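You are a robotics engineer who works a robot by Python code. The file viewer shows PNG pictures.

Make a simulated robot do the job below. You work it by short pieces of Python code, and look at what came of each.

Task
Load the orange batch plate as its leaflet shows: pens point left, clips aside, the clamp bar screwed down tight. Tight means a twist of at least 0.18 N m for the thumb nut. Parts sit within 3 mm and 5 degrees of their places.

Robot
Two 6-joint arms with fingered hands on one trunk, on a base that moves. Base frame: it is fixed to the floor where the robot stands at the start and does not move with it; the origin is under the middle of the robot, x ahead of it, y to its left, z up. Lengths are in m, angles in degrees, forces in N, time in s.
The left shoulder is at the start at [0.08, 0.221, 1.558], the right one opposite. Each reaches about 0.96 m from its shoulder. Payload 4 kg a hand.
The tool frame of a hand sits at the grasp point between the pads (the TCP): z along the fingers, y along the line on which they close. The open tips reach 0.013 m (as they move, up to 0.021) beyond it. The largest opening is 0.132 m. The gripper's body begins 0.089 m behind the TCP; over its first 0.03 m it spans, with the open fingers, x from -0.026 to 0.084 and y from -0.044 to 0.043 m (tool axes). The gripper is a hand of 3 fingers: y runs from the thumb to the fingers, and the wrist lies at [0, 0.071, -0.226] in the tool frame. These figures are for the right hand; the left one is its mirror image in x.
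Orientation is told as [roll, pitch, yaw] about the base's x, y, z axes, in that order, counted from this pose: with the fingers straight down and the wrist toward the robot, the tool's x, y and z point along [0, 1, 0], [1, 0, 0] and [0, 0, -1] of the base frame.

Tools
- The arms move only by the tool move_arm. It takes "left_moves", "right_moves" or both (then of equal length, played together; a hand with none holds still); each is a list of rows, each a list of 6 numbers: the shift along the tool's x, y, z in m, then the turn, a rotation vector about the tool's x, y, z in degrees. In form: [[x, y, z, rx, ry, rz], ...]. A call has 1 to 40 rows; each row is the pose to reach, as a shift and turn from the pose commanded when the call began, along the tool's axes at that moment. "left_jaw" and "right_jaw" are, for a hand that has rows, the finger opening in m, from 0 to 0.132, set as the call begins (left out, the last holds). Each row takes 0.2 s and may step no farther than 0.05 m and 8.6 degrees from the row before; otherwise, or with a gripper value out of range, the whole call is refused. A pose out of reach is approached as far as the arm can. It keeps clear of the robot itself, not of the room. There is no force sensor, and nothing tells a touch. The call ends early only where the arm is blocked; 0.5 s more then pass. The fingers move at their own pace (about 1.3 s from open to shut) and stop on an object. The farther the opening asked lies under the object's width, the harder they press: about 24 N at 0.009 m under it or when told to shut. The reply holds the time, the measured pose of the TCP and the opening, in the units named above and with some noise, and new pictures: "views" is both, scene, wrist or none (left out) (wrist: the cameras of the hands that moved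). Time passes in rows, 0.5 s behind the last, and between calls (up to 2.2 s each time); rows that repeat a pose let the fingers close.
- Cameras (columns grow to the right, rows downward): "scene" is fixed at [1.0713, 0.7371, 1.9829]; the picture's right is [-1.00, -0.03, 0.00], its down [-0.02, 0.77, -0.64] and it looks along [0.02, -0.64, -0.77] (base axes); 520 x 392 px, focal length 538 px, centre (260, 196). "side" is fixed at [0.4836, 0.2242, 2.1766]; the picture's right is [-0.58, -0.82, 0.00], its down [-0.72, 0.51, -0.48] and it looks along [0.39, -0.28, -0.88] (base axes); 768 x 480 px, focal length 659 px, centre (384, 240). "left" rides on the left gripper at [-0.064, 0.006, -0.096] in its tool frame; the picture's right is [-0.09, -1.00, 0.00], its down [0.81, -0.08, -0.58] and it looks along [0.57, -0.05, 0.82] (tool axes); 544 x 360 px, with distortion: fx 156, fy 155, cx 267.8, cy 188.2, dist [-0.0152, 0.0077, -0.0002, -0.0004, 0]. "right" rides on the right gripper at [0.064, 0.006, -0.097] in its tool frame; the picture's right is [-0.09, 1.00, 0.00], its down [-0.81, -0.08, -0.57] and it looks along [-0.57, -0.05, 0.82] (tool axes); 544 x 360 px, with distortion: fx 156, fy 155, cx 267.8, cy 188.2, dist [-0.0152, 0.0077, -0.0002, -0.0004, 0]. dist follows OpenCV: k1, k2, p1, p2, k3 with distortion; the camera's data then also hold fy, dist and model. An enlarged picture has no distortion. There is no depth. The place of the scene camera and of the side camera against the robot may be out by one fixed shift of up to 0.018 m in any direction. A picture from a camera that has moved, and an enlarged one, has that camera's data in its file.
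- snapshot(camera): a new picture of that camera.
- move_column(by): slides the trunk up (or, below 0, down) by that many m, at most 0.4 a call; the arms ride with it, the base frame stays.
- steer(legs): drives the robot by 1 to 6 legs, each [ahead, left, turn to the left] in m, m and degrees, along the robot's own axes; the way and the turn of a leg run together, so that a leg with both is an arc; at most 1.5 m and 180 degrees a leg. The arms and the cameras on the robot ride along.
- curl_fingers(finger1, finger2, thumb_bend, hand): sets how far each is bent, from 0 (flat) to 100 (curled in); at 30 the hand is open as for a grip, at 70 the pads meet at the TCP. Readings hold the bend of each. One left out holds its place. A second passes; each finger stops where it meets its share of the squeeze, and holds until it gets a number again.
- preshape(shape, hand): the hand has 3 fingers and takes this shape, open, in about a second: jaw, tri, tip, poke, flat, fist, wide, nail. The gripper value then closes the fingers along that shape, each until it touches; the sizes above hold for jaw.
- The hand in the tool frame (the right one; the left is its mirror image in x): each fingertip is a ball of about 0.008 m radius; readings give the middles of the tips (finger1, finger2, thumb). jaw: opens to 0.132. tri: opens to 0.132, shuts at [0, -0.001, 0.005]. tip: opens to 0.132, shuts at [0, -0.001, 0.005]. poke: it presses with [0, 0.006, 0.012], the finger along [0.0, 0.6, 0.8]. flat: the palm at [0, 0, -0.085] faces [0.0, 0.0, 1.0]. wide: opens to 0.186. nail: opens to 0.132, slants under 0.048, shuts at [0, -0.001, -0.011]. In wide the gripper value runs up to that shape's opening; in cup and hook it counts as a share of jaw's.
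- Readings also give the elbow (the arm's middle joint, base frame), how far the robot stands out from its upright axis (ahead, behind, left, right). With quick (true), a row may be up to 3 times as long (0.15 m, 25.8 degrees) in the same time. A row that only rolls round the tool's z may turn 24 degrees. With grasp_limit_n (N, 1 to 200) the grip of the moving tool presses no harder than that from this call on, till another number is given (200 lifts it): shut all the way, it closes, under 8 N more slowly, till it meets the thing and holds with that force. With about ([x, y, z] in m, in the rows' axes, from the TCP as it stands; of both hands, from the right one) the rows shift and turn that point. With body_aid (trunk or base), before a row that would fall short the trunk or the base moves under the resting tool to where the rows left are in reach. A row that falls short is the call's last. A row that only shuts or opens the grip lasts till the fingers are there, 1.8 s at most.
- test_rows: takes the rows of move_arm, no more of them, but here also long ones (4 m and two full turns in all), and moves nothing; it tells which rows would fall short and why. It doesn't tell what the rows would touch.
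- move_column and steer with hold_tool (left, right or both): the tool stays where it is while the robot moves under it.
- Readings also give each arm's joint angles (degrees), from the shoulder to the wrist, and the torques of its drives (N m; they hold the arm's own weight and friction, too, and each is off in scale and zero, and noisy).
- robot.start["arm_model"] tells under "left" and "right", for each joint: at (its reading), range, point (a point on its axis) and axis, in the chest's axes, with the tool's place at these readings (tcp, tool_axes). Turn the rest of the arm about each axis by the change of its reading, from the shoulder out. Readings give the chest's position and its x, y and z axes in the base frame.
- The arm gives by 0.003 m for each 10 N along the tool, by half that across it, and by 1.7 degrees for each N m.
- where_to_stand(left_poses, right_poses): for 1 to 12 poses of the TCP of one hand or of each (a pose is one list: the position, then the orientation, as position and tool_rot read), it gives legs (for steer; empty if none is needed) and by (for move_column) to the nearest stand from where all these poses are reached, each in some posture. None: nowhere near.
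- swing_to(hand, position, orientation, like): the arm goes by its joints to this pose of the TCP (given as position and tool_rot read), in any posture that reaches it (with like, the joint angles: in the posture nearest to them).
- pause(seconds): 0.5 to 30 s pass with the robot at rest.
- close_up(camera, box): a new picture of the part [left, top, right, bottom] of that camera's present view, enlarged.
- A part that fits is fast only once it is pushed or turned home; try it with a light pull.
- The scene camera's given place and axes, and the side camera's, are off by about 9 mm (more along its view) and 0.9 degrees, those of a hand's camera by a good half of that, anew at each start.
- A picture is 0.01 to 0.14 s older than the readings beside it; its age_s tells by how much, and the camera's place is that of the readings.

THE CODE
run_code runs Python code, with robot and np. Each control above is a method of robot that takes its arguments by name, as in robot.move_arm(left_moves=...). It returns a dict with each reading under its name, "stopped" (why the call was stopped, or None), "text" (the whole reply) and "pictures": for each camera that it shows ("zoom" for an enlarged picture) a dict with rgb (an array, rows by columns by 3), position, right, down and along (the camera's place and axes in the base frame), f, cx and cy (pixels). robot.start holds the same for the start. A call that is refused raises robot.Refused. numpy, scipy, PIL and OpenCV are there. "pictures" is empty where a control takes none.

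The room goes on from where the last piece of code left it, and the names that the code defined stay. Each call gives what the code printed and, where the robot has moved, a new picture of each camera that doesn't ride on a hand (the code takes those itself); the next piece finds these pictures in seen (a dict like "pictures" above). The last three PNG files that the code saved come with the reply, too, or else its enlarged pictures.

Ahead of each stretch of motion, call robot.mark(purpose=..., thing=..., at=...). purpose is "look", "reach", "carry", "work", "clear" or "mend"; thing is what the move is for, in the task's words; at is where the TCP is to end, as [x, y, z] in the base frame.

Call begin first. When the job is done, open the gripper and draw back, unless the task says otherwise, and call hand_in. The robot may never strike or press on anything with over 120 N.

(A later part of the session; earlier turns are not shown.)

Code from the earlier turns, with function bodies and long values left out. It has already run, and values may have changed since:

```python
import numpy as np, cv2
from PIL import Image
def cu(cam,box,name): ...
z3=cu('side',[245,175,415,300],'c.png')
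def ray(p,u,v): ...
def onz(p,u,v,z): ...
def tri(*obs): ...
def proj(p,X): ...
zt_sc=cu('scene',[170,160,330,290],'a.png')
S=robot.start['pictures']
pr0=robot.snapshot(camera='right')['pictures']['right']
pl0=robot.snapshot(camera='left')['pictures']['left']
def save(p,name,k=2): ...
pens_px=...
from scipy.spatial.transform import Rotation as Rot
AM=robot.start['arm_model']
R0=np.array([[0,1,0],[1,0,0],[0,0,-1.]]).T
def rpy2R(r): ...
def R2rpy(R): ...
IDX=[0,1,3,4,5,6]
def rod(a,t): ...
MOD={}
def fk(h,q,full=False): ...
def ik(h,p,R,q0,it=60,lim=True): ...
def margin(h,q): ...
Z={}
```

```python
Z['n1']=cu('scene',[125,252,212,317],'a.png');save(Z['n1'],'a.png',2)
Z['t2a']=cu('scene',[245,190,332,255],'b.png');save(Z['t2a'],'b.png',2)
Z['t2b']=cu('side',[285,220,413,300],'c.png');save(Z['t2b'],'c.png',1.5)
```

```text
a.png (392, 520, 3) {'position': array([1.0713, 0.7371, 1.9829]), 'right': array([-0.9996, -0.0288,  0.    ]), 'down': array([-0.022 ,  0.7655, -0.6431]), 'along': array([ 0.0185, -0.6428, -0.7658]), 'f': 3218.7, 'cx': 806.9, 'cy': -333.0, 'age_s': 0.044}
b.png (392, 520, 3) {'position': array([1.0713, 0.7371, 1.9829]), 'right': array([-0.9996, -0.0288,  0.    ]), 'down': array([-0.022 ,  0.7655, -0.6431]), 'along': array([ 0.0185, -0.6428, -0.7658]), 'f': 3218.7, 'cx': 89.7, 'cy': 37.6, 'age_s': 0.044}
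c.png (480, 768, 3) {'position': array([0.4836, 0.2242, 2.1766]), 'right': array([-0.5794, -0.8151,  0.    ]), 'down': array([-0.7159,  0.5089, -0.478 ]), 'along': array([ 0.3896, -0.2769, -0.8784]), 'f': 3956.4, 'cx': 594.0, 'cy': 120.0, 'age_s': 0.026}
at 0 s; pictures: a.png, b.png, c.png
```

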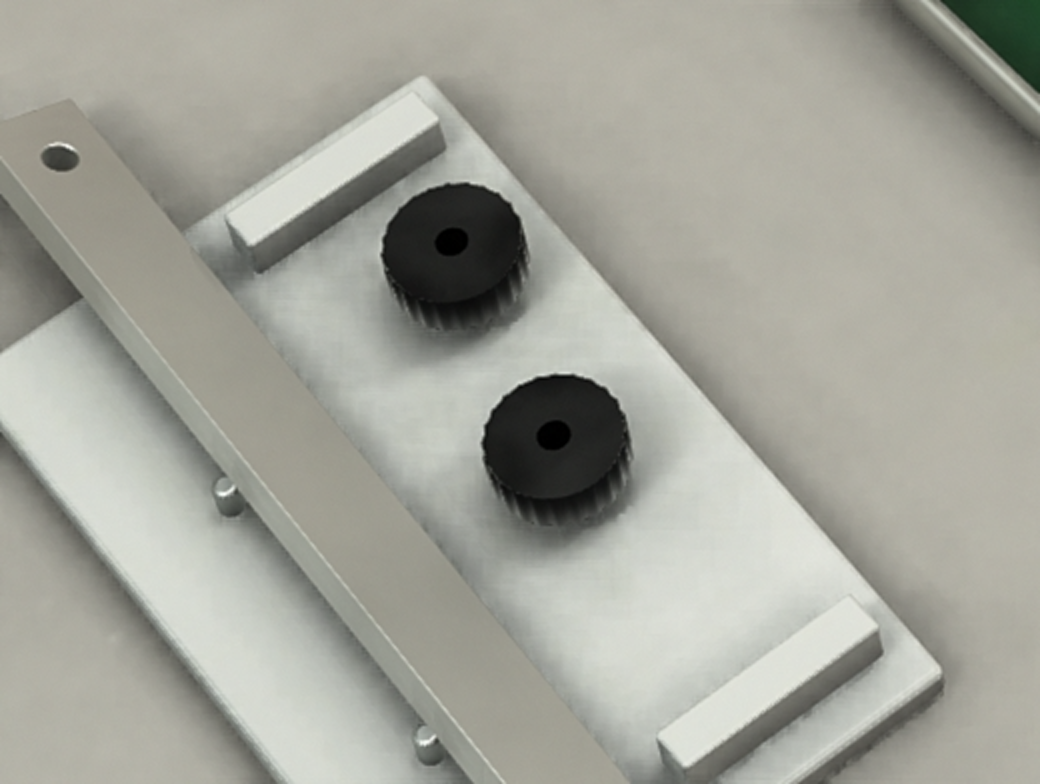

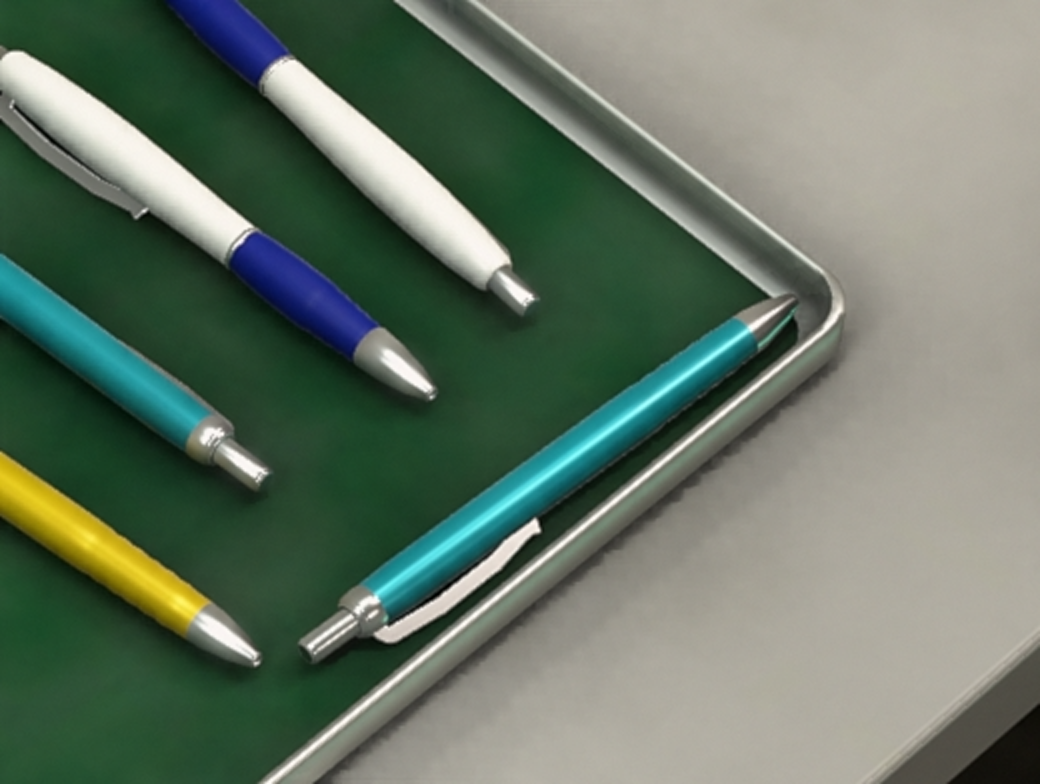

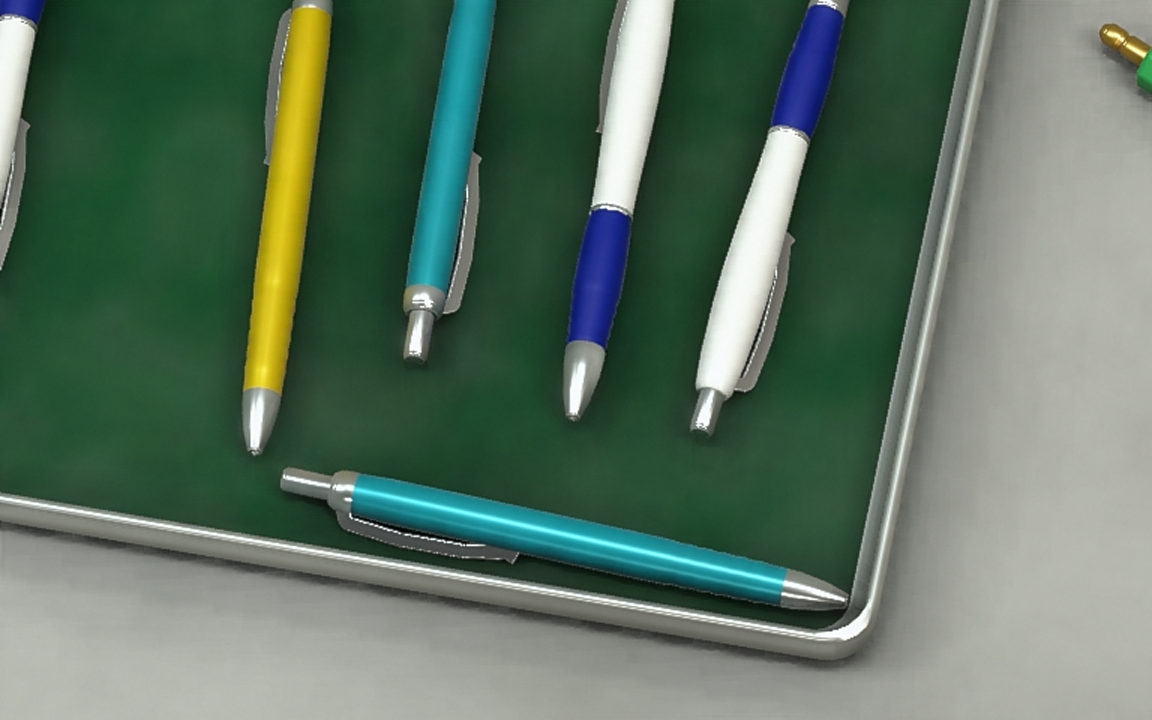

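```python
def Rz(d): return Rot.from_euler('z',d,degrees=True).as_matrix()
ea=np.array([1,-1,0])/2**.5; el=np.array([1,1,0])/2**.5
PEN0={}
for n,(a,b,c,d) in pens_px.items():
    T,e=tri((z3,*a),(zt_sc,*c));B,e2=tri((z3,*b),(zt_sc,*d));PEN0[n]=(T,B)
studF=np.array([0.9316,-0.4257,0.945]);studN=studF+0.24*np.array([-np.cos(np.radians(-36.3)),-np.sin(np.radians(-36.3)),0])
eb=Rz(-36.3)@[1,0,0];et=Rz(53.7)@[1,0,0]
slot=lambda i: np.array([0.9202,-0.3784,0.925])-0.066*et-0.0333*(i-1)*eb
def feas(ch,hd,p,yaw):
    pc=Rz(-hd)@(p-ch);R=rpy2R([0,0,yaw-hd])
    rad=np.degrees(np.arctan2(pc[1]+0.223,pc[0]-0.074));ry=(yaw-hd-rad+180)%360-180
    q0=np.array([-rad,20,0,70,-35*np.sin(np.radians(ry)),-80,-ry])
    q,e=ik('right',pc,R,q0,it=25)
    return (margin('right',q) if e<1e-3 else -1),ry,q
res=[]
for a in (0.22,0.27,0.32,0.37):
  for l in (0.72,0.80,0.88):
    for z in (1.585,1.53,1.47):
      ch=a*ea+l*el+[0,0,z];row=[]
      for n,i in (('t1',1),('w1',2),('y',3),('w2',4),('t2',5),('w3',6)):
        T,B=PEN0[n];hd=np.degrees(np.arctan2(*(T-B)[[1,0]]));m=[]
        for o in (-90,90):
            m.append(min(min(feas(ch,-45,(T+B)/2+[0,0,h],hd+o)[0],feas(ch,-45,slot(i)+[0,0,h],53.7+o)[0]) for h in (0,0.06)))
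        row.append('%d/%d'%tuple(m))
      m=[min(min(feas(ch,-45,np.array([1.318,0.145,0.915+h]),41.5+o)[0],feas(ch,-45,(studF+studN)/2+[0,0,h],53.7+o)[0]) for h in (0,0.05)) for o in (0,180)]
      print(a,l,z,row,'bar %d/%d'%tuple(m))
```

```text
0.22 0.72 1.585 ['-1/-1', '-1/-1', '-1/-1', '-1/-1', '-1/-1', '-1/-1'] bar -1/-1
0.22 0.72 1.53 ['-1/-1', '-1/-1', '-1/26', '-1/27', '-1/-1', '-1/-1'] bar -1/-1
0.22 0.72 1.47 ['-1/-1', '-1/-1', '-1/22', '-1/23', '-1/-1', '-1/6'] bar -1/-1
0.22 0.8 1.585 ['-1/-1', '-1/-1', '-1/-1', '-1/-1', '-1/-1', '-1/-1'] bar -1/-1
0.22 0.8 1.53 ['-1/-1', '-1/-1', '-1/27', '-1/26', '-1/-1', '-1/16'] bar -1/-1
0.22 0.8 1.47 ['-1/10', '-1/-1', '-1/20', '-1/18', '-1/-1', '-1/7'] bar -1/-1
0.22 0.88 1.585 ['-1/-1', '-1/-1', '-1/-1', '-1/-1', '-1/-1', '-1/-1'] bar -1/-1
0.22 0.88 1.53 ['-1/-1', '-1/-1', '-1/-1', '-1/21', '-1/-1', '-1/19'] bar -1/-1
0.22 0.88 1.47 ['-1/-1', '-1/9', '-1/14', '-1/13', '-1/-1', '-1/11'] bar -1/-1
0.27 0.72 1.585 ['-1/-1', '-1/-1', '-1/31', '-1/32', '-1/-1', '-1/-1'] bar -1/-1
0.27 0.72 1.53 ['-1/11', '-1/-1', '-1/27', '-1/28', '-1/-1', '-1/7'] bar -1/-1
0.27 0.72 1.47 ['-1/3', '-1/-1', '-1/23', '-1/20', '-1/-1', '-1/-1'] bar -1/-1
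0.27 0.8 1.585 ['-1/-1', '-1/-1', '-1/32', '-1/29', '-1/-1', '-1/18'] bar -1/-1
0.27 0.8 1.53 ['-1/12', '-1/-1', '-1/24', '-1/22', '-1/-1', '-1/10'] bar -1/-1
0.27 0.8 1.47 ['-1/4', '-1/2', '-1/17', '-1/14', '-1/-1', '-1/2'] bar -1/-1
0.27 0.88 1.585 ['-1/-1', '-1/-1', '-1/14', '-1/23', '-1/-1', '-1/22'] bar -1/-1
0.27 0.88 1.53 ['-1/-1', '-1/10', '-1/18', '-1/16', '-1/-1', '-1/14'] bar -1/-1
0.27 0.88 1.47 ['-1/7', '-1/2', '-1/11', '-1/9', '-1/-1', '-1/7'] bar -1/-1
0.32 0.72 1.585 ['-1/14', '-1/-1', '-1/32', '-1/33', '-1/-1', '-1/10'] bar -1/-1
0.32 0.72 1.53 ['-1/5', '-1/-1', '-1/28', '-1/26', '-1/-1', '-1/2'] bar -1/-1
0.32 0.72 1.47 ['-1/-1', '-1/-1', '-1/22', '-1/18', '-1/-1', '-1/-1'] bar -1/-1
0.32 0.8 1.585 ['-1/14', '-1/-1', '-1/30', '0/26', '-1/-1', '-1/13'] bar -1/-1
0.32 0.8 1.53 ['-1/7', '-1/4', '-1/23', '-1/19', '-1/-1', '-1/6'] bar -1/-1
0.32 0.8 1.47 ['-1/-1', '-1/-1', '-1/15', '-1/12', '-1/-1', '-1/-1'] bar -1/-1
0.32 0.88 1.585 ['-1/-1', '-1/13', '-1/23', '-1/20', '-1/-1', '4/18'] bar -1/-1
0.32 0.88 1.53 ['-1/10', '-1/5', '-1/16', '0/13', '-1/-1', '-1/11'] bar -1/-1
0.32 0.88 1.47 ['-1/3', '-1/-1', '-1/8', '-1/6', '-1/-1', '-1/3'] bar -1/-1
0.37 0.72 1.585 ['-1/8', '-1/-1', '-1/35', '-1/32', '-1/-1', '-1/5'] bar -1/-1
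0.37 0.72 1.53 ['-1/0', '-1/1', '-1/29', '-1/25', '-1/-1', '-1/-1'] bar -1/-1
0.37 0.72 1.47 ['-1/-1', '-1/-1', '-1/21', '-1/17', '-1/-1', '-1/-1'] bar -1/-1
0.37 0.8 1.585 ['-1/10', '-1/7', '-1/29', '-1/25', '-1/-1', '-1/9'] bar -1/-1
0.37 0.8 1.53 ['-1/2', '-1/-1', '-1/22', '-1/18', '-1/-1', '-1/2'] bar -1/-1
0.37 0.8 1.47 ['-1/-1', '-1/-1', '-1/14', '-1/10', '-1/-1', '-1/-1'] bar -1/-1
0.37 0.88 1.585 ['-1/14', '-1/8', '-1/22', '4/18', '2/-1', '2/15'] bar -1/-1
0.37 0.88 1.53 ['-1/7', '-1/0', '-1/15', '-1/11', '-1/-1', '-1/8'] bar -1/-1
0.37 0.88 1.47 ['-1/0', '-1/-1', '-1/7', '-1/3', '-1/-1', '-1/1'] bar -1/-1
at 0 s; pictures: none, as the robot has not moved
```

```python
def feas2(r,dz,psi,roll=0):
    pc=np.array([0.074+r,-0.223,dz]);R=rpy2R([0,0,psi])@Rot.from_euler('x',roll,degrees=True).as_matrix()
    q0=np.array([0,20,0,70,-35*np.sin(np.radians(psi)),-80,-psi])
    q,e=ik('right',pc,R,q0,it=20)
    return e<5e-4 and q[3]>8 and q[5]>-114,q
for dz in (-0.68,-0.66,-0.63,-0.60,-0.56,-0.50):
    s=''
    for psi in (0,20,40,50,60,70,80,90,110,140,165):
        ok=[r for r in np.arange(0.26,0.85,0.02) if feas2(r,dz,psi)[0]]
        s+=' %d:%s'%(psi,('%.2f-%.2f'%(ok[0],ok[-1]) if ok else '-'))
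    print(dz,s)
for n,(T,B) in PEN0.items(): print(n,((T+B)/2)@ea,((T+B)/2)@el)
for i in range(1,7):print(i,slot(i)@ea,slot(i)@el)
print(studF@ea,studF@el,studN@ea,studN@el)
```

```text
-0.68  0:0.46-0.48 20:0.44-0.48 40:0.38-0.50 50:0.26-0.50 60:0.26-0.52 70:0.26-0.52 80:0.26-0.54 90:0.26-0.54 110:0.26-0.58 140:0.26-0.60 165:0.26-0.62
-0.66  0:0.48-0.50 20:0.48-0.50 40:0.44-0.52 50:0.38-0.52 60:0.26-0.52 70:0.26-0.54 80:0.26-0.54 90:0.26-0.56 110:0.26-0.58 140:0.26-0.62 165:0.26-0.64
-0.63  0:0.52-0.52 20:0.52-0.52 40:0.50-0.54 50:0.46-0.54 60:0.38-0.54 70:0.26-0.56 80:0.26-0.58 90:0.26-0.58 110:0.26-0.60 140:0.26-0.64 165:0.26-0.66
-0.6  0:0.54-0.54 20:0.54-0.54 40:0.54-0.56 50:0.52-0.56 60:0.46-0.56 70:0.36-0.58 80:0.26-0.60 90:0.26-0.60 110:0.26-0.62 140:0.26-0.66 165:0.26-0.68
-0.56  0:- 20:- 40:0.58-0.58 50:0.56-0.58 60:0.54-0.60 70:0.48-0.60 80:0.34-0.62 90:0.26-0.62 110:0.26-0.66 140:0.26-0.68 165:0.26-0.70
-0.5  0:- 20:0.60-0.60 40:- 50:0.62-0.62 60:0.60-0.62 70:0.56-0.62 80:0.50-0.64 90:0.38-0.66 110:0.26-0.68 140:0.26-0.72 165:0.26-0.72
w1 0.8600987634602474 0.8364240144955949
y 0.8382262666456228 0.7603348440777997
t1 0.8698822667933321 0.7247277258490703
w2 0.8610180229931336 0.682231766455126
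w3 0.8625019147373558 0.6436045594168558
t2 0.7588893415988732 0.6758062695358226
1 0.9282320801851671 0.31786985751749836
2 0.895315233754438 0.312832872203266
3 0.8623983873237089 0.30779588688903364
4 0.8294815408929797 0.3027589015748012
5 0.7965646944622504 0.2977219162605687
6 0.7636478480315213 0.2926849309463363
0.9597560341045008 0.3577253206022743 0.7225175012704169 0.32142272374294184
at 0 s; pictures: none, as the robot has not moved
```

```python
LOG=[]
def rd(r,h='right'):
    return np.array(r[h+'_position']),rpy2R(r[h+'_tool_rot'])
def hz(box,name=None,k=2,cam='right'):
    r=robot.close_up(camera=cam,box=box);p=r['pictures']['zoom']
    if name: save(p,name,k)
    return p
Z['h_plate0']=hz([290,130,544,300])
Z['h_plate0b']=hz([380,130,480,196])
Z['h_plate0c']=hz([285,215,385,281])
Z['h_plate0d']=hz([444,215,544,281])
robot.mark(purpose='reach',thing='teal pen',at=[1.128,-0.103,0.905])
r=robot.preshape(shape='nail',hand='right')
print(r['text'])
p=robot.snapshot(camera='right')['pictures']['right'];save(p,'a.png')
zz=cu('scene',[405,110,510,200],'b.png');save(zz,'b.png')
```

```text
time_s: 0.9
left_position: [0.558, 0.6821, 1.2246]
left_tool_rot: [-0.2, 0.1, 0.1]
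left_grip_width: 0.1321
left_shape: jaw
left_bend: [30.0, 30.0, 30.0]
left_fingertips: [[-0.012, 0.0741, 0.0049], [0.0116, 0.0739, 0.0049], [0.0003, -0.0752, 0.0032]]
left_joint angles: [40.2, 78.5, 0.0, 6.6, -27.2, -115.1, -45.2]
left_joint torques: [1.77, 27.92, -2.18, 4.92, -0.2, -0.34, -0.26]
left_elbow: [0.3664, 0.4643, 1.5225]
right_position: [0.6002, -0.2197, 0.9423]
right_tool_rot: [-0.1, 0.1, 0.1]
right_grip_width: 0.1318
right_shape: nail
right_bend: [30.0, 30.0, 30.0]
right_fingertips: [[0.0114, 0.0737, 0.0048], [-0.0122, 0.074, 0.0047], [-0.0002, -0.0753, 0.0032]]
right_joint angles: [0.0, 38.9, 0.0, 37.1, -0.1, -115.9, 0.0]
right_joint torques: [-0.27, 20.56, -0.2, 7.21, 0.14, -0.66, -0.17]
right_elbow: [0.3449, -0.2198, 1.2888]
trunk travel left (down, up): [-0.811, 0.029]
robot x, y, heading: [0.0004, 0.0013, 0.1]
stands out: [0.726, 0.29, 0.739, 0.29]
chest position: [0.0063, 0.0029, 1.558]
chest axes: [[1.0, 0.0, -0.0036], [0.0, 1.0, -0.0014], [0.0036, 0.0014, 1.0]]
b.png (392, 520, 3) {'position': array([1.0713, 0.7371, 1.9829]), 'right': array([-0.9996, -0.0288,  0.    ]), 'down': array([-0.022 ,  0.7655, -0.6431]), 'along': array([ 0.0185, -0.6428, -0.7658]), 'f': 2345.5, 'cx': -600.2, 'cy': 374.6, 'age_s': 0.041}
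at 1 s; pictures: scene, side, a.png, b.png
```

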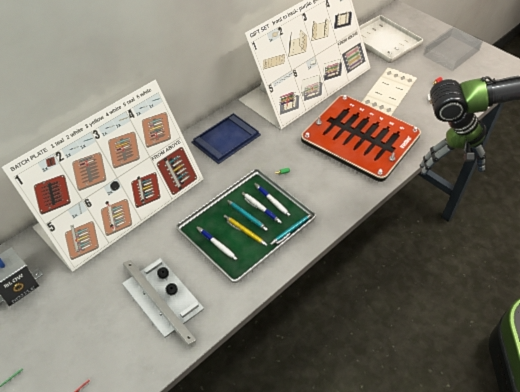

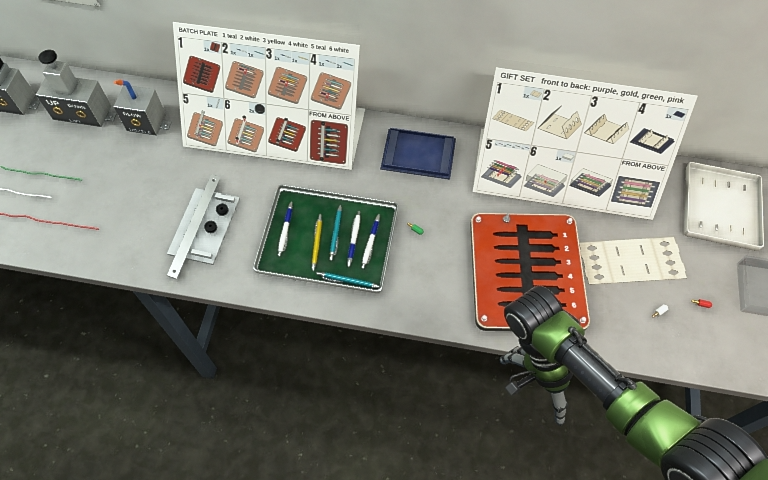

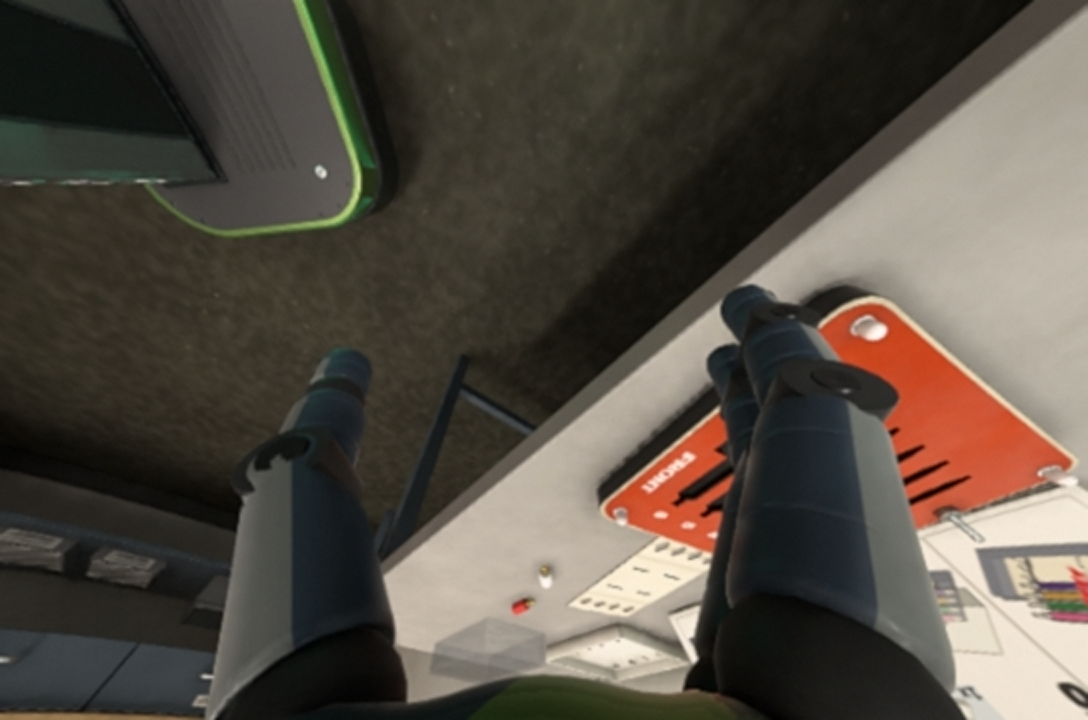

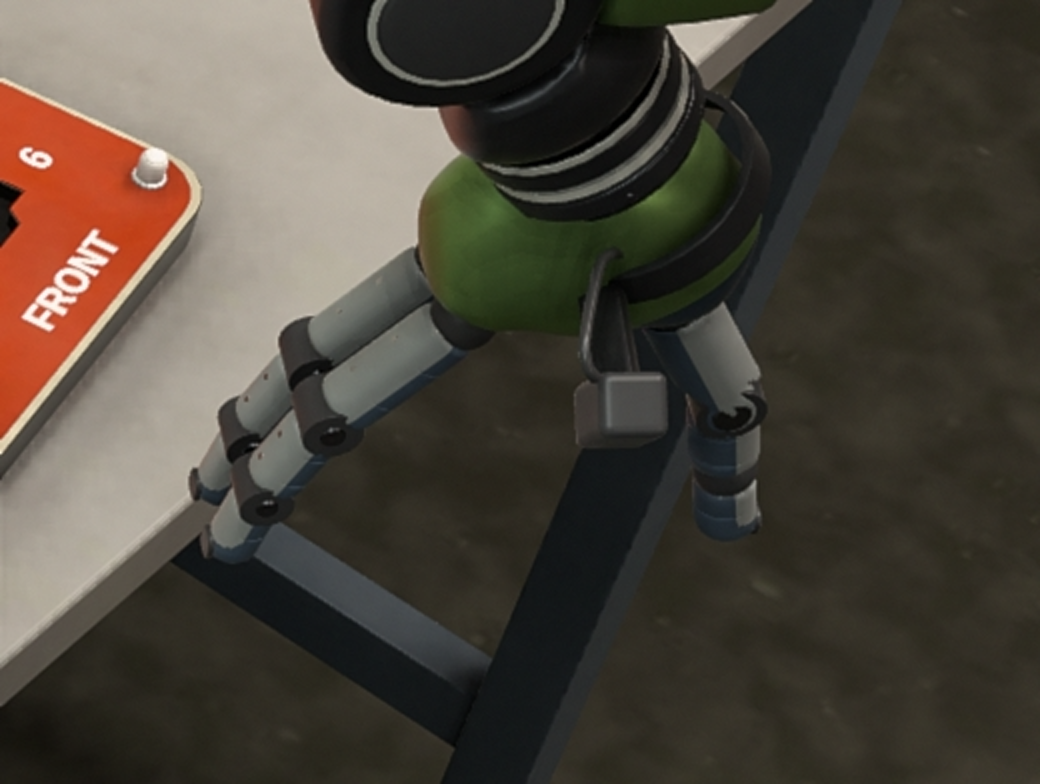

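```python
print('leg foot',[(round(X@ea,3),round(X@el,3)) for X in (onz(S['side'],207,374,0),onz(S['scene'],447,219,0))])
print('base corner',[onz(pr0,u/2,v/2,z) for u,v,z in ((388,180,0.05),(360,215,0.25),(220,235,0.25),(300,0,0.25))])
def feasS(sh,p,yaw,roll=0):
    d=p-sh;rad=np.degrees(np.arctan2(d[1],d[0]));psi=(yaw-rad+180)%360-180
    pc=np.array([0.074+np.hypot(d[0],d[1]),-0.223,d[2]]);R=rpy2R([0,0,psi])@Rot.from_euler('x',roll,degrees=True).as_matrix()
    q0=np.array([0,20,0,70,-35*np.sin(np.radians(psi)),-80,-psi])
    q,e=ik('right',pc,R,q0,it=20)
    return (min(q[3]-15,margin('right',q)) if e<5e-4 else -9),psi,q
for a in (0.45,0.48,0.51):
  for l in (0.60,0.64,0.68,0.72):
    for z in (1.585,1.56):
      sh=a*ea+l*el+[0,0,z];row=[]
      for n,i,o in (('t1',1,90),('w2',2,90),('y',3,90),('w3',4,90),('t2',5,-90),('w1',6,90)):
        T,B=PEN0[n];hd=np.degrees(np.arctan2(*(T-B)[[1,0]]))
        row.append('%s %d,%d>%d,%d'%(n,*[feasS(sh,(T+B)/2+[0,0,h],hd+o)[0] for h in (0,0.05)],*[feasS(sh,slot(i)+[0,0,h],53.7+o)[0] for h in (0,0.04)]))
      print(a,l,z,' | '.join(row))
```

```text
leg foot [(np.float64(0.742), np.float64(1.202)), (np.float64(0.75), np.float64(-0.4))]
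base corner [array([ 0.2065, -0.1654,  0.05  ]), array([ 0.1996, -0.2233,  0.25  ]), array([-0.1458, -0.234 ,  0.25  ]), array([0.2358, 0.0945, 0.25  ])]
0.45 0.6 1.585 t1 19,12>43,45 | w2 30,24>49,47 | y 35,28>53,48 | w3 19,12>51,46 | t2 23,20>7,0 | w1 17,8>46,40
0.45 0.6 1.56 t1 15,8>47,43 | w2 27,20>48,44 | y 31,25>50,45 | w3 15,9>48,42 | t2 21,18>2,-9 | w1 12,4>42,37
0.45 0.64 1.585 t1 21,14>34,45 | w2 27,20>42,51 | y 31,24>48,48 | w3 22,15>51,45 | t2 11,9>11,4 | w1 16,8>45,39
0.45 0.64 1.56 t1 17,11>41,47 | w2 23,17>48,47 | y 28,21>50,44 | w3 18,12>47,41 | t2 10,8>6,0 | w1 12,5>41,36
0.45 0.68 1.585 t1 24,17>22,36 | w2 24,17>32,43 | y 27,21>39,48 | w3 25,18>44,45 | t2 -9,-9>17,8 | w1 17,10>45,39
0.45 0.68 1.56 t1 20,13>32,42 | w2 20,14>39,48 | y 24,17>45,44 | w3 22,15>47,41 | t2 -9,-9>11,4 | w1 13,6>41,36
0.45 0.72 1.585 t1 27,20>-9,23 | w2 21,14>17,32 | y 24,17>27,39 | w3 29,22>34,45 | t2 0,-9>-9,15 | w1 19,11>43,39
0.45 0.72 1.56 t1 23,17>16,31 | w2 17,10>28,39 | y 20,14>35,45 | w3 25,19>41,42 | t2 0,-9>13,9 | w1 15,8>42,36
0.48 0.6 1.585 t1 17,10>49,46 | w2 30,23>53,48 | y 35,28>52,46 | w3 17,11>49,43 | t2 27,23>5,-9 | w1 13,5>43,38
0.48 0.6 1.56 t1 13,6>48,44 | w2 26,20>50,45 | y 31,25>48,43 | w3 14,7>45,40 | t2 25,21>1,-9 | w1 9,1>40,34
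0.48 0.64 1.585 t1 19,12>42,51 | w2 26,19>48,48 | y 31,24>51,45 | w3 21,14>48,42 | t2 13,11>9,3 | w1 13,6>42,37
0.48 0.64 1.56 t1 16,9>48,47 | w2 23,16>50,45 | y 28,21>47,42 | w3 17,11>45,39 | t2 12,10>5,-9 | w1 10,2>39,33
0.48 0.68 1.585 t1 22,15>33,44 | w2 22,16>39,48 | y 27,20>45,45 | w3 24,17>48,42 | t2 -9,-9>14,7 | w1 15,7>42,36
0.48 0.68 1.56 t1 19,12>40,48 | w2 19,12>46,45 | y 24,17>47,42 | w3 21,14>44,39 | t2 -9,-9>9,3 | w1 11,4>38,33
0.48 0.72 1.585 t1 25,19>18,33 | w2 19,12>28,40 | y 23,16>35,45 | w3 28,21>40,43 | t2 2,1>15,12 | w1 17,10>42,37
0.48 0.72 1.56 t1 22,15>28,40 | w2 16,9>36,45 | y 20,13>42,42 | w3 24,18>45,39 | t2 2,1>15,7 | w1 13,6>39,33
0.51 0.6 1.585 t1 15,8>52,47 | w2 29,23>52,46 | y 35,29>49,44 | w3 16,9>47,41 | t2 32,27>5,-9 | w1 10,2>41,35
0.51 0.6 1.56 t1 11,4>49,45 | w2 26,20>49,43 | y 32,26>46,40 | w3 13,6>43,38 | t2 29,26>1,-9 | w1 6,-9>37,32
0.51 0.64 1.585 t1 17,11>48,48 | w2 25,19>51,46 | y 31,25>48,43 | w3 20,13>45,40 | t2 16,14>9,2 | w1 11,3>39,34
0.51 0.64 1.56 t1 14,7>51,45 | w2 22,16>48,42 | y 28,21>45,39 | w3 16,10>42,37 | t2 15,12>5,-9 | w1 7,0>36,31
0.51 0.68 1.585 t1 21,14>40,49 | w2 21,15>46,45 | y 27,20>48,42 | w3 23,17>45,39 | t2 -9,-9>13,6 | w1 12,5>39,34
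0.51 0.68 1.56 t1 17,11>46,45 | w2 18,12>48,42 | y 23,17>45,39 | w3 20,14>42,36 | t2 -9,-9>8,2 | w1 9,2>36,30
0.51 0.72 1.585 t1 24,18>29,41 | w2 18,11>35,46 | y 22,16>41,43 | w3 27,21>45,40 | t2 5,4>18,10 | w1 15,8>40,34
0.51 0.72 1.56 t1 21,15>37,46 | w2 14,8>42,42 | y 19,13>45,39 | w3 24,18>42,36 | t2 5,3>13,6 | w1 11,4>36,31
at 1 s; pictures: none, as the robot has not moved
```

```python
for i in range(4):
    r=robot.snapshot(camera='right');p=r['pictures']['right']
    print(r.get('right_position'),r.get('right_tool_rot'),p['position'],p['right'],p['along'])
print(r.keys())
CMD={'p':np.array([0.6,-0.22,0.942]),'R':rpy2R([0,0,0])}
ST={'r':None}
def sync(r):
    CMD['p'],CMD['R']=rd(r);ST['r']=r
def dense(way,ds=0.04,da=8.0):
    out=[];p0,Ra=CMD['p'],CMD['R']
    for w in way:
        p1,R1=np.array(w[0],float),w[1];d=w[2] if len(w)>2 else ds
        rv=Rot.from_matrix(Ra.T@R1).as_rotvec()
        n=max(1,int(np.ceil(np.linalg.norm(p1-p0)/d-1e-6)),int(np.ceil(np.degrees(np.linalg.norm(rv))/da-1e-6)))
        for k in range(1,n+1): out.append((p0+(p1-p0)*k/n,Ra@Rot.from_rotvec(rv*k/n).as_matrix()))
        p0,Ra=p1,R1
    return out
def torows(path):
    rows=[];prev=np.zeros(3)
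    for p,R in path:
        rv=Rot.from_matrix(CMD['R'].T@R).as_rotvec();n=np.linalg.norm(rv)
        if n>1e-6:
            c=[rv*(n+k*2*np.pi)/n for k in (-1,0,1)];rv=min(c,key=lambda v:np.linalg.norm(v-prev))
        prev=rv
        rows.append([float(x) for x in np.r_[CMD['R'].T@(p-CMD['p']),np.degrees(rv)]])
    return rows
def show(r):
    print('t',r['time_s'],'stop',r['stopped'],'pos',r['right_position'],'rot',r['right_tool_rot'],'w',r['right_grip_width'],'\n  q',r['right_joint angles'],'tau',r['right_joint torques'],'chest',r['chest position'],'\n  tips',r['right_fingertips'],r['right_bend'])
def run(path,jaw=None,quiet=False,**kw):
    if jaw is not None: kw['right_jaw']=float(jaw)
    r=robot.move_arm(right_moves=torows(path),**kw)
    CMD['p'],CMD['R']=path[-1];ST['r']=r;LOG.append((CMD['p'].copy(),CMD['R'].copy(),r))
    pm,Rm=rd(r)
    if not quiet or r['stopped']:
        show(r);print('  err mm',(pm-CMD['p'])*1e3,'deg',np.degrees(Rot.from_matrix(Rm@CMD['R'].T).as_rotvec()))
    if r['stopped']: print(r['text'])
    return r
def Y(y): return rpy2R([0,0,y])
robot.mark(purpose='reach',thing='teal pen',at=[1.128,-0.103,0.905])
r=robot.move_column(by=0.025);show(r);sync(r)
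path=[(CMD['p']+(np.array([0.50,-0.141,1.005])-CMD['p'])*np.array([s**1.5,s,s**2]),Y(93.4*s)) for s in np.linspace(0,1,13)[1:]]
print(robot.test_rows(right_moves=torows(path))['text'])
```

```text
None None [ 0.6066 -0.1558  1.038 ] [ 0.9958 -0.0917 -0.0017] [-0.0542 -0.5746 -0.8166]
None None [ 0.6066 -0.1558  1.038 ] [ 0.9958 -0.0917 -0.0017] [-0.0542 -0.5746 -0.8166]
None None [ 0.6066 -0.1558  1.038 ] [ 0.9958 -0.0917 -0.0017] [-0.0542 -0.5746 -0.8166]
None None [ 0.6066 -0.1558  1.038 ] [ 0.9958 -0.0917 -0.0017] [-0.0542 -0.5746 -0.8166]
dict_keys(['stopped', 'text', 'taken', 'pictures'])
t 2.1 stop None pos [0.6006, -0.2196, 0.9676] rot [-0.1, 0.1, 0.1] w 0.1318 
  q [0.0, 38.9, 0.0, 37.2, -0.1, -116.0, 0.0] tau [-0.12, 19.67, -0.11, 7.44, 0.12, -0.78, -0.15] chest [0.0068, 0.0019, 1.5834] 
  tips [[0.0114, 0.0737, 0.0048], [-0.0122, 0.074, 0.0047], [-0.0002, -0.0753, 0.0032]] [30.0, 30.0, 30.0]
right hand would fall short: row 2, 3, 4, 5, 6, 7, 8, 9, 10, 11, 12 (row 2: joint 5 at its end (1 is at the shoulder); short by 0.009 m and 8.0 degrees; another posture of the arm reaches the last pose; with body_aid the robot looks for a place from which the rows are in reach)
right fingertips at the last pose, as now bent (base frame): [[0.482, -0.069, 1.001], [0.506, -0.068, 1.001], [0.502, -0.217, 1.002]]
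at 2 s; pictures: scene, side
```

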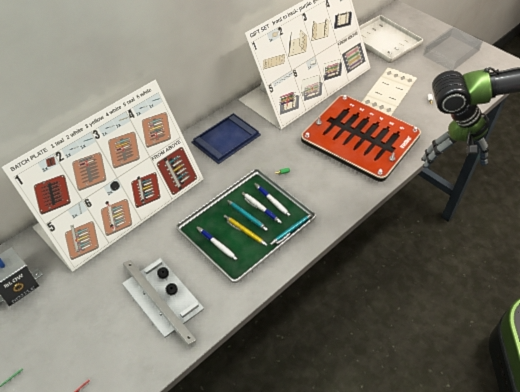

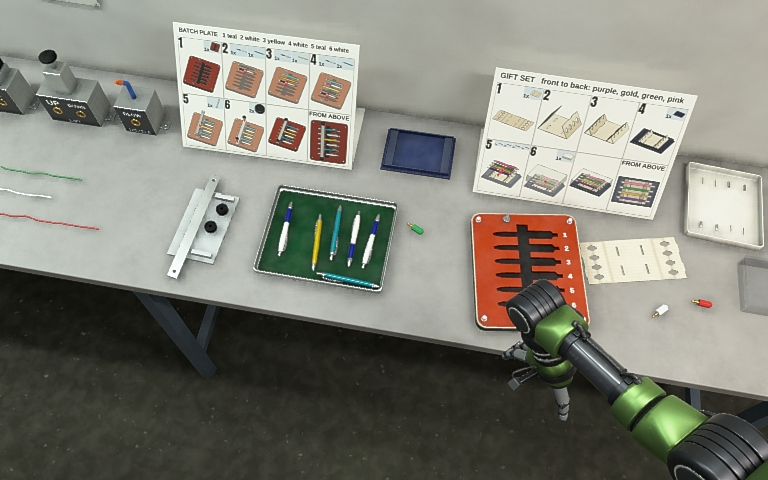

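```python
def chest(r=None):
    r=r or ST['r'];U,_,Vt=np.linalg.svd(np.array(r['chest axes']).T);return np.array(r['chest position']),U@Vt
def fkb(q):
    c,C=chest();p,R=fk('right',q);return c+C@p,C@R
def ikb(p,R,q0=None):
    c,C=chest();pc=C.T@(np.array(p)-c);Rc=C.T@R
    if q0 is None:
        rad=np.degrees(np.arctan2(pc[1]+0.223,pc[0]-0.074));psi=(np.degrees(np.arctan2(Rc[1,1],Rc[0,1]))-rad+180)%360-180
        q0=np.array([-rad,20,0,70,-35*np.sin(np.radians(psi)),-80,-psi])
    return ik('right',pc,Rc,q0)
def resample(poses,ds=0.045,da=8.2,ease=False):
    d=[0]
    for (p0,Ra),(p1,Rb) in zip(poses[:-1],poses[1:]):
        d.append(d[-1]+max(np.linalg.norm(p1-p0)/ds,np.degrees(Rot.from_matrix(Ra.T@Rb).magnitude())/da,1e-9))
    d=np.array(d);n=int(np.ceil(d[-1]));out=[]
    for k in range(1,n+1):
        s=d[-1]*k/n;i=min(np.searchsorted(d,s-1e-9),len(d)-1);f=(s-d[i-1])/(d[i]-d[i-1])
        (p0,Ra),(p1,Rb)=poses[i-1],poses[i]
        out.append((p0+(p1-p0)*f,Ra@Rot.from_rotvec(Rot.from_matrix(Ra.T@Rb).as_rotvec()*f).as_matrix()))
    return out
def jcurve(A,B,N=60,relief=0):
    qa,ea_=ikb(*A);qb,eb_=ikb(*B);assert ea_<4e-3 and eb_<1e-3,(ea_,eb_)
    fa,fb=fkb(qa),fkb(qb);out=[]
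    for s in np.linspace(0,1,N):
        q=qa+(qb-qa)*s;q[5]+=relief*np.sin(np.pi*s)
        p,R=fkb(q);p=p+(A[0]-fa[0])*(1-s)+(B[0]-fb[0])*s
        R=Rot.from_rotvec(Rot.from_matrix(A[1]@fa[1].T).as_rotvec()*(1-s)).as_matrix()@R
        out.append((p,R))
    return out
print(fkb(ST['r']['right_joint angles'])[0])
MOD['right']['rng'][5]=[-116.5,116.5]
path=resample(jcurve((CMD['p'],CMD['R']),(np.array([0.50,-0.141,1.005]),Y(93.4)),relief=2))
for p,R in path: print(p,R2rpy(R).round(1))
t=robot.test_rows(right_moves=torows(path));print(t['text'])
```

```text
[ 0.5986 -0.2216  0.9706]
[ 0.6043 -0.2081  0.9636] [ 0.8 -2.7  7.5]
[ 0.606  -0.1967  0.961 ] [ 1.1 -5.2 15.1]
[ 0.6054 -0.1854  0.9597] [ 1.  -7.3 22.8]
[ 0.6025 -0.1747  0.9597] [ 0.6 -8.9 30.7]
[ 0.5972 -0.1647  0.9609] [-0.1 -9.9 38.8]
[ 0.5895 -0.1559  0.9633] [ -0.9 -10.2  46.8]
[ 0.5795 -0.1485  0.9668] [-1.6 -9.9 54.9]
[ 0.5672 -0.1427  0.9715] [-2.2 -8.9 63. ]
[ 0.5529 -0.1389  0.9775] [-2.4 -7.3 70.8]
[ 0.5367 -0.1372  0.9849] [-2.1 -5.3 78.5]
[ 0.519  -0.1379  0.994 ] [-1.4 -2.8 86.1]
[ 0.5   -0.141  1.005] [-0.  -0.  93.4]
every row is in reach
right fingertips at the last pose, as now bent (base frame): [[0.482, -0.069, 1.001], [0.506, -0.068, 1.001], [0.502, -0.217, 1.002]]
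at 2 s; pictures: scene, side
```

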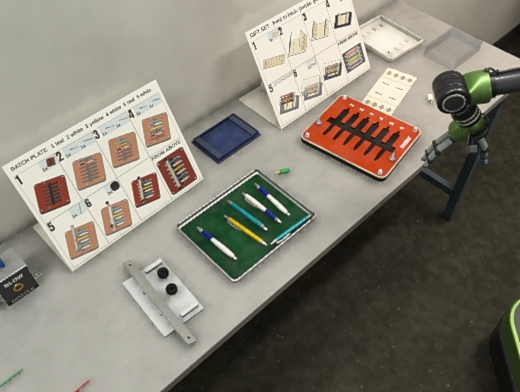

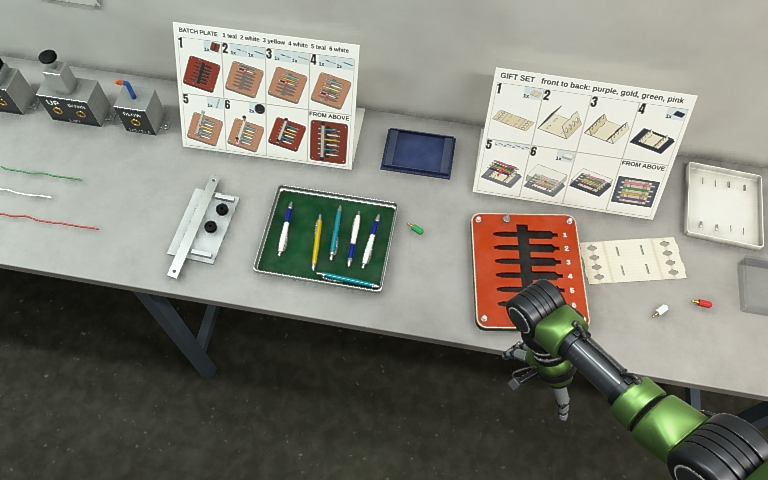

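```python
r=run(path,jaw=0.022)
p=robot.snapshot(camera='right')['pictures']['right'];save(p,'a.png')
Z['hand1_h']=hz([215,130,325,203],'b.png')
u,v=proj(S['scene'],CMD['p']+[0,0,0.03]);print(u,v)
u2,v2=proj(S['side'],CMD['p']+[0,0,0.03]);print(u2,v2)
Z['hand1_sc']=cu('scene',[433,int(v)-38,520,int(v)+27],'c.png');save(Z['hand1_sc'],'c.png')
R_hand1=r
```

```text
t 5.9 stop None pos [0.4973, -0.1423, 1.0063] rot [0.0, 0.0, 93.1] w 0.0215 
  q [-19.8, 8.4, 0.0, 90.5, -40.1, -107.4, -82.7] tau [0.21, 11.96, -0.38, 8.18, -0.33, -0.17, -0.19] chest [0.0047, 0.0024, 1.5821] 
  tips [[0.0124, 0.0189, -0.0099], [-0.0116, 0.0186, -0.0097], [0.0004, -0.0204, -0.0118]] [69.0, 69.0, 48.0]
  err mm [-2.7 -1.3  1.3] deg [-0.   0.  -0.3]
510.93485678288323 174.9517022615179
555.1445113764204 446.7316118325191
c.png (392, 520, 3) {'position': array([1.0713, 0.7371, 1.9829]), 'right': array([-0.9996, -0.0288,  0.    ]), 'down': array([-0.022 ,  0.7655, -0.6431]), 'along': array([ 0.0185, -0.6428, -0.7658]), 'f': 3218.7, 'cx': -1034.0, 'cy': 360.4, 'age_s': 0.016}
at 6 s; pictures: scene, side, a.png, b.png, c.png
```

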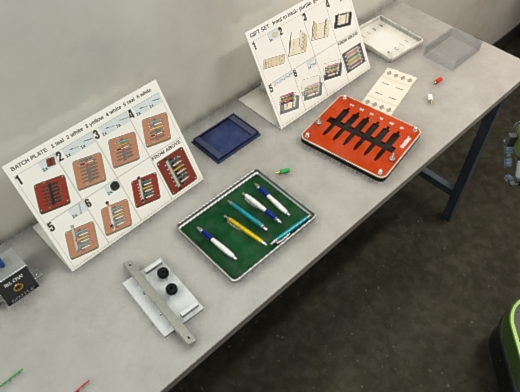

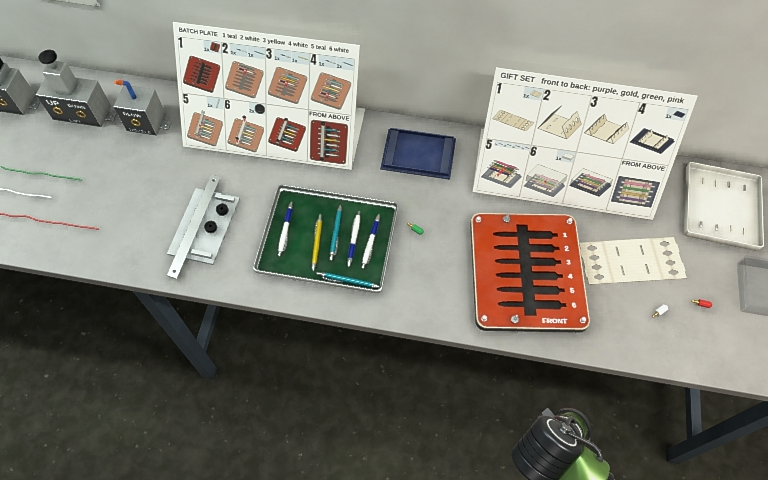

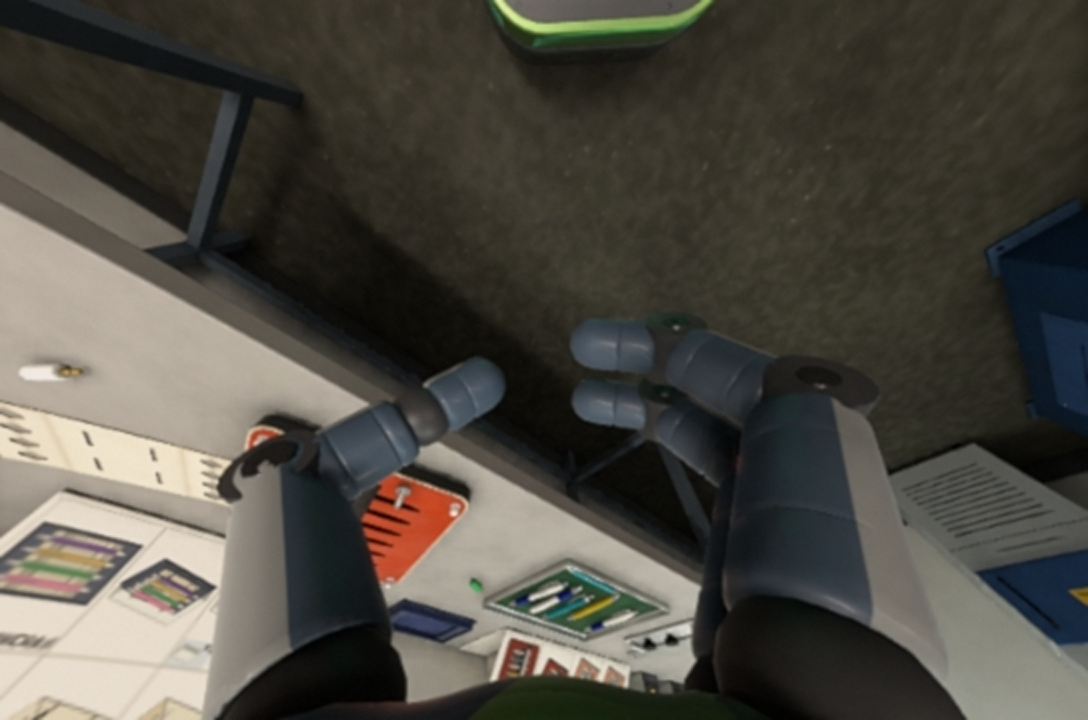

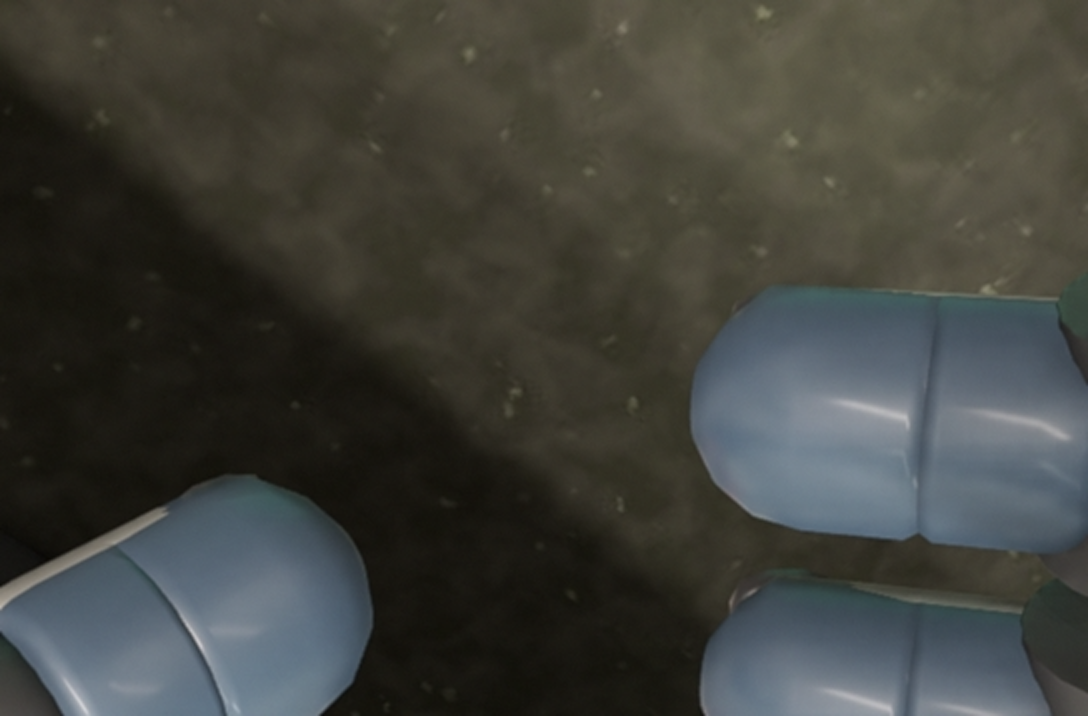

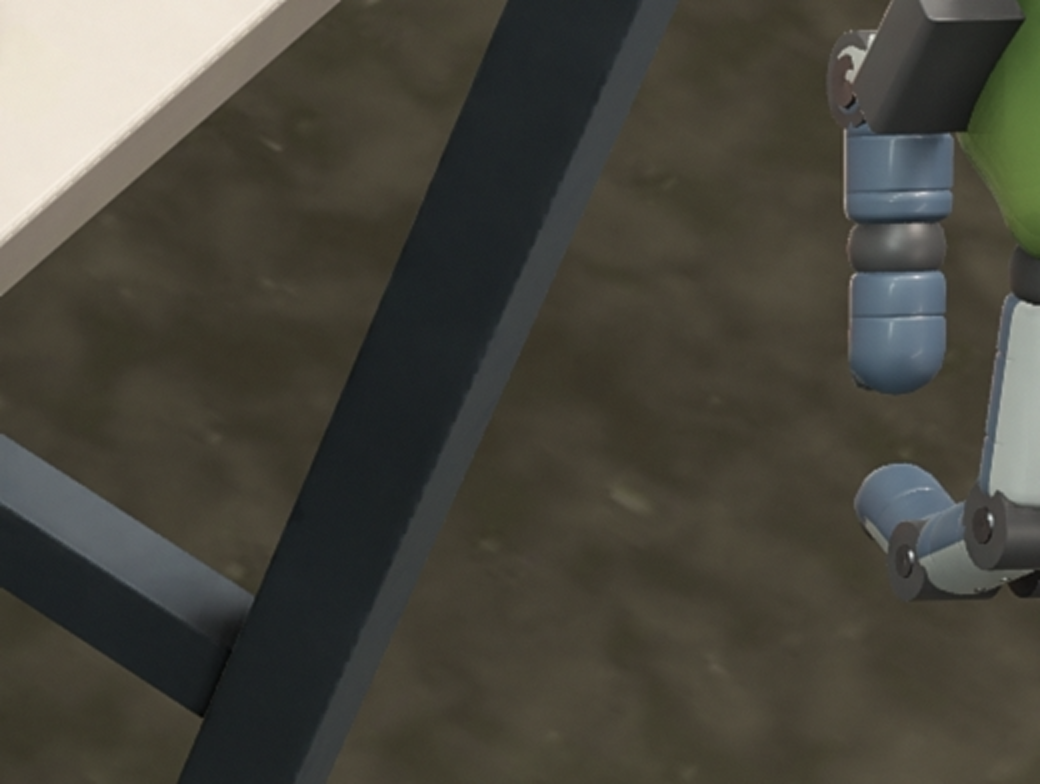

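```python
Z['plate_full_side']=cu('side',[455,205,615,335],'c.png')
Z['p4']=cu('side',[470,260,598,340],'c.png')
r=robot.preshape(shape='jaw',hand='right')
def leg_to(r,x,y,hd):
    x0,y0,h0=r['robot x, y, heading'];D=Rz(-h0)@np.array([x-x0,y-y0,0]);th=hd-h0
    s=np.sinc(th/360);v=Rz(-th/2)@D/s
    return [float(v[0]),float(v[1]),float(th)]
g=0.30*ea+0.45*el
lg=leg_to(r,g[0],g[1],-45);print(g,lg)
r=robot.steer(legs=[lg]);show(r);print(r['robot x, y, heading']);sync(r)
V={}
V['A']=robot.snapshot(camera='right')['pictures']['right'];save(V['A'],'a.png')
p=robot.snapshot(camera='left')['pictures']['left'];save(p,'b.png')
```

```text
c.png (480, 768, 3) {'position': array([0.4836, 0.2242, 2.1766]), 'right': array([-0.5794, -0.8151,  0.    ]), 'down': array([-0.7159,  0.5089, -0.478 ]), 'along': array([ 0.3896, -0.2769, -0.8784]), 'f': 2434.7, 'cx': -173.5, 'cy': 129.2, 'age_s': 0.031}
c.png (480, 768, 3) {'position': array([0.4836, 0.2242, 2.1766]), 'right': array([-0.5794, -0.8151,  0.    ]), 'down': array([-0.7159,  0.5089, -0.478 ]), 'along': array([ 0.3896, -0.2769, -0.8784]), 'f': 3956.4, 'cx': -516.0, 'cy': -120.0, 'age_s': 0.031}
[0.5303 0.1061 0.    ] [0.46158514699820363, 0.307060305197448, -45.1]
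t 10.8 stop None pos [0.7997, -0.3491, 1.0051] rot [0.0, -0.1, 48.0] w 0.1312 
  q [-19.9, 8.3, 0.0, 90.7, -40.1, -107.5, -82.8] tau [-0.08, 11.65, -0.01, 8.19, -0.39, -0.33, -0.18] chest [0.5544, 0.1021, 1.5816] 
  tips [[0.012, 0.0738, 0.005], [-0.0117, 0.0741, 0.0049], [0.0, -0.0753, 0.0036]] [30.0, 30.0, 30.0]
[0.5465, 0.1044, -45.0]
at 11 s; pictures: scene, side, c.png, a.png, b.png
```

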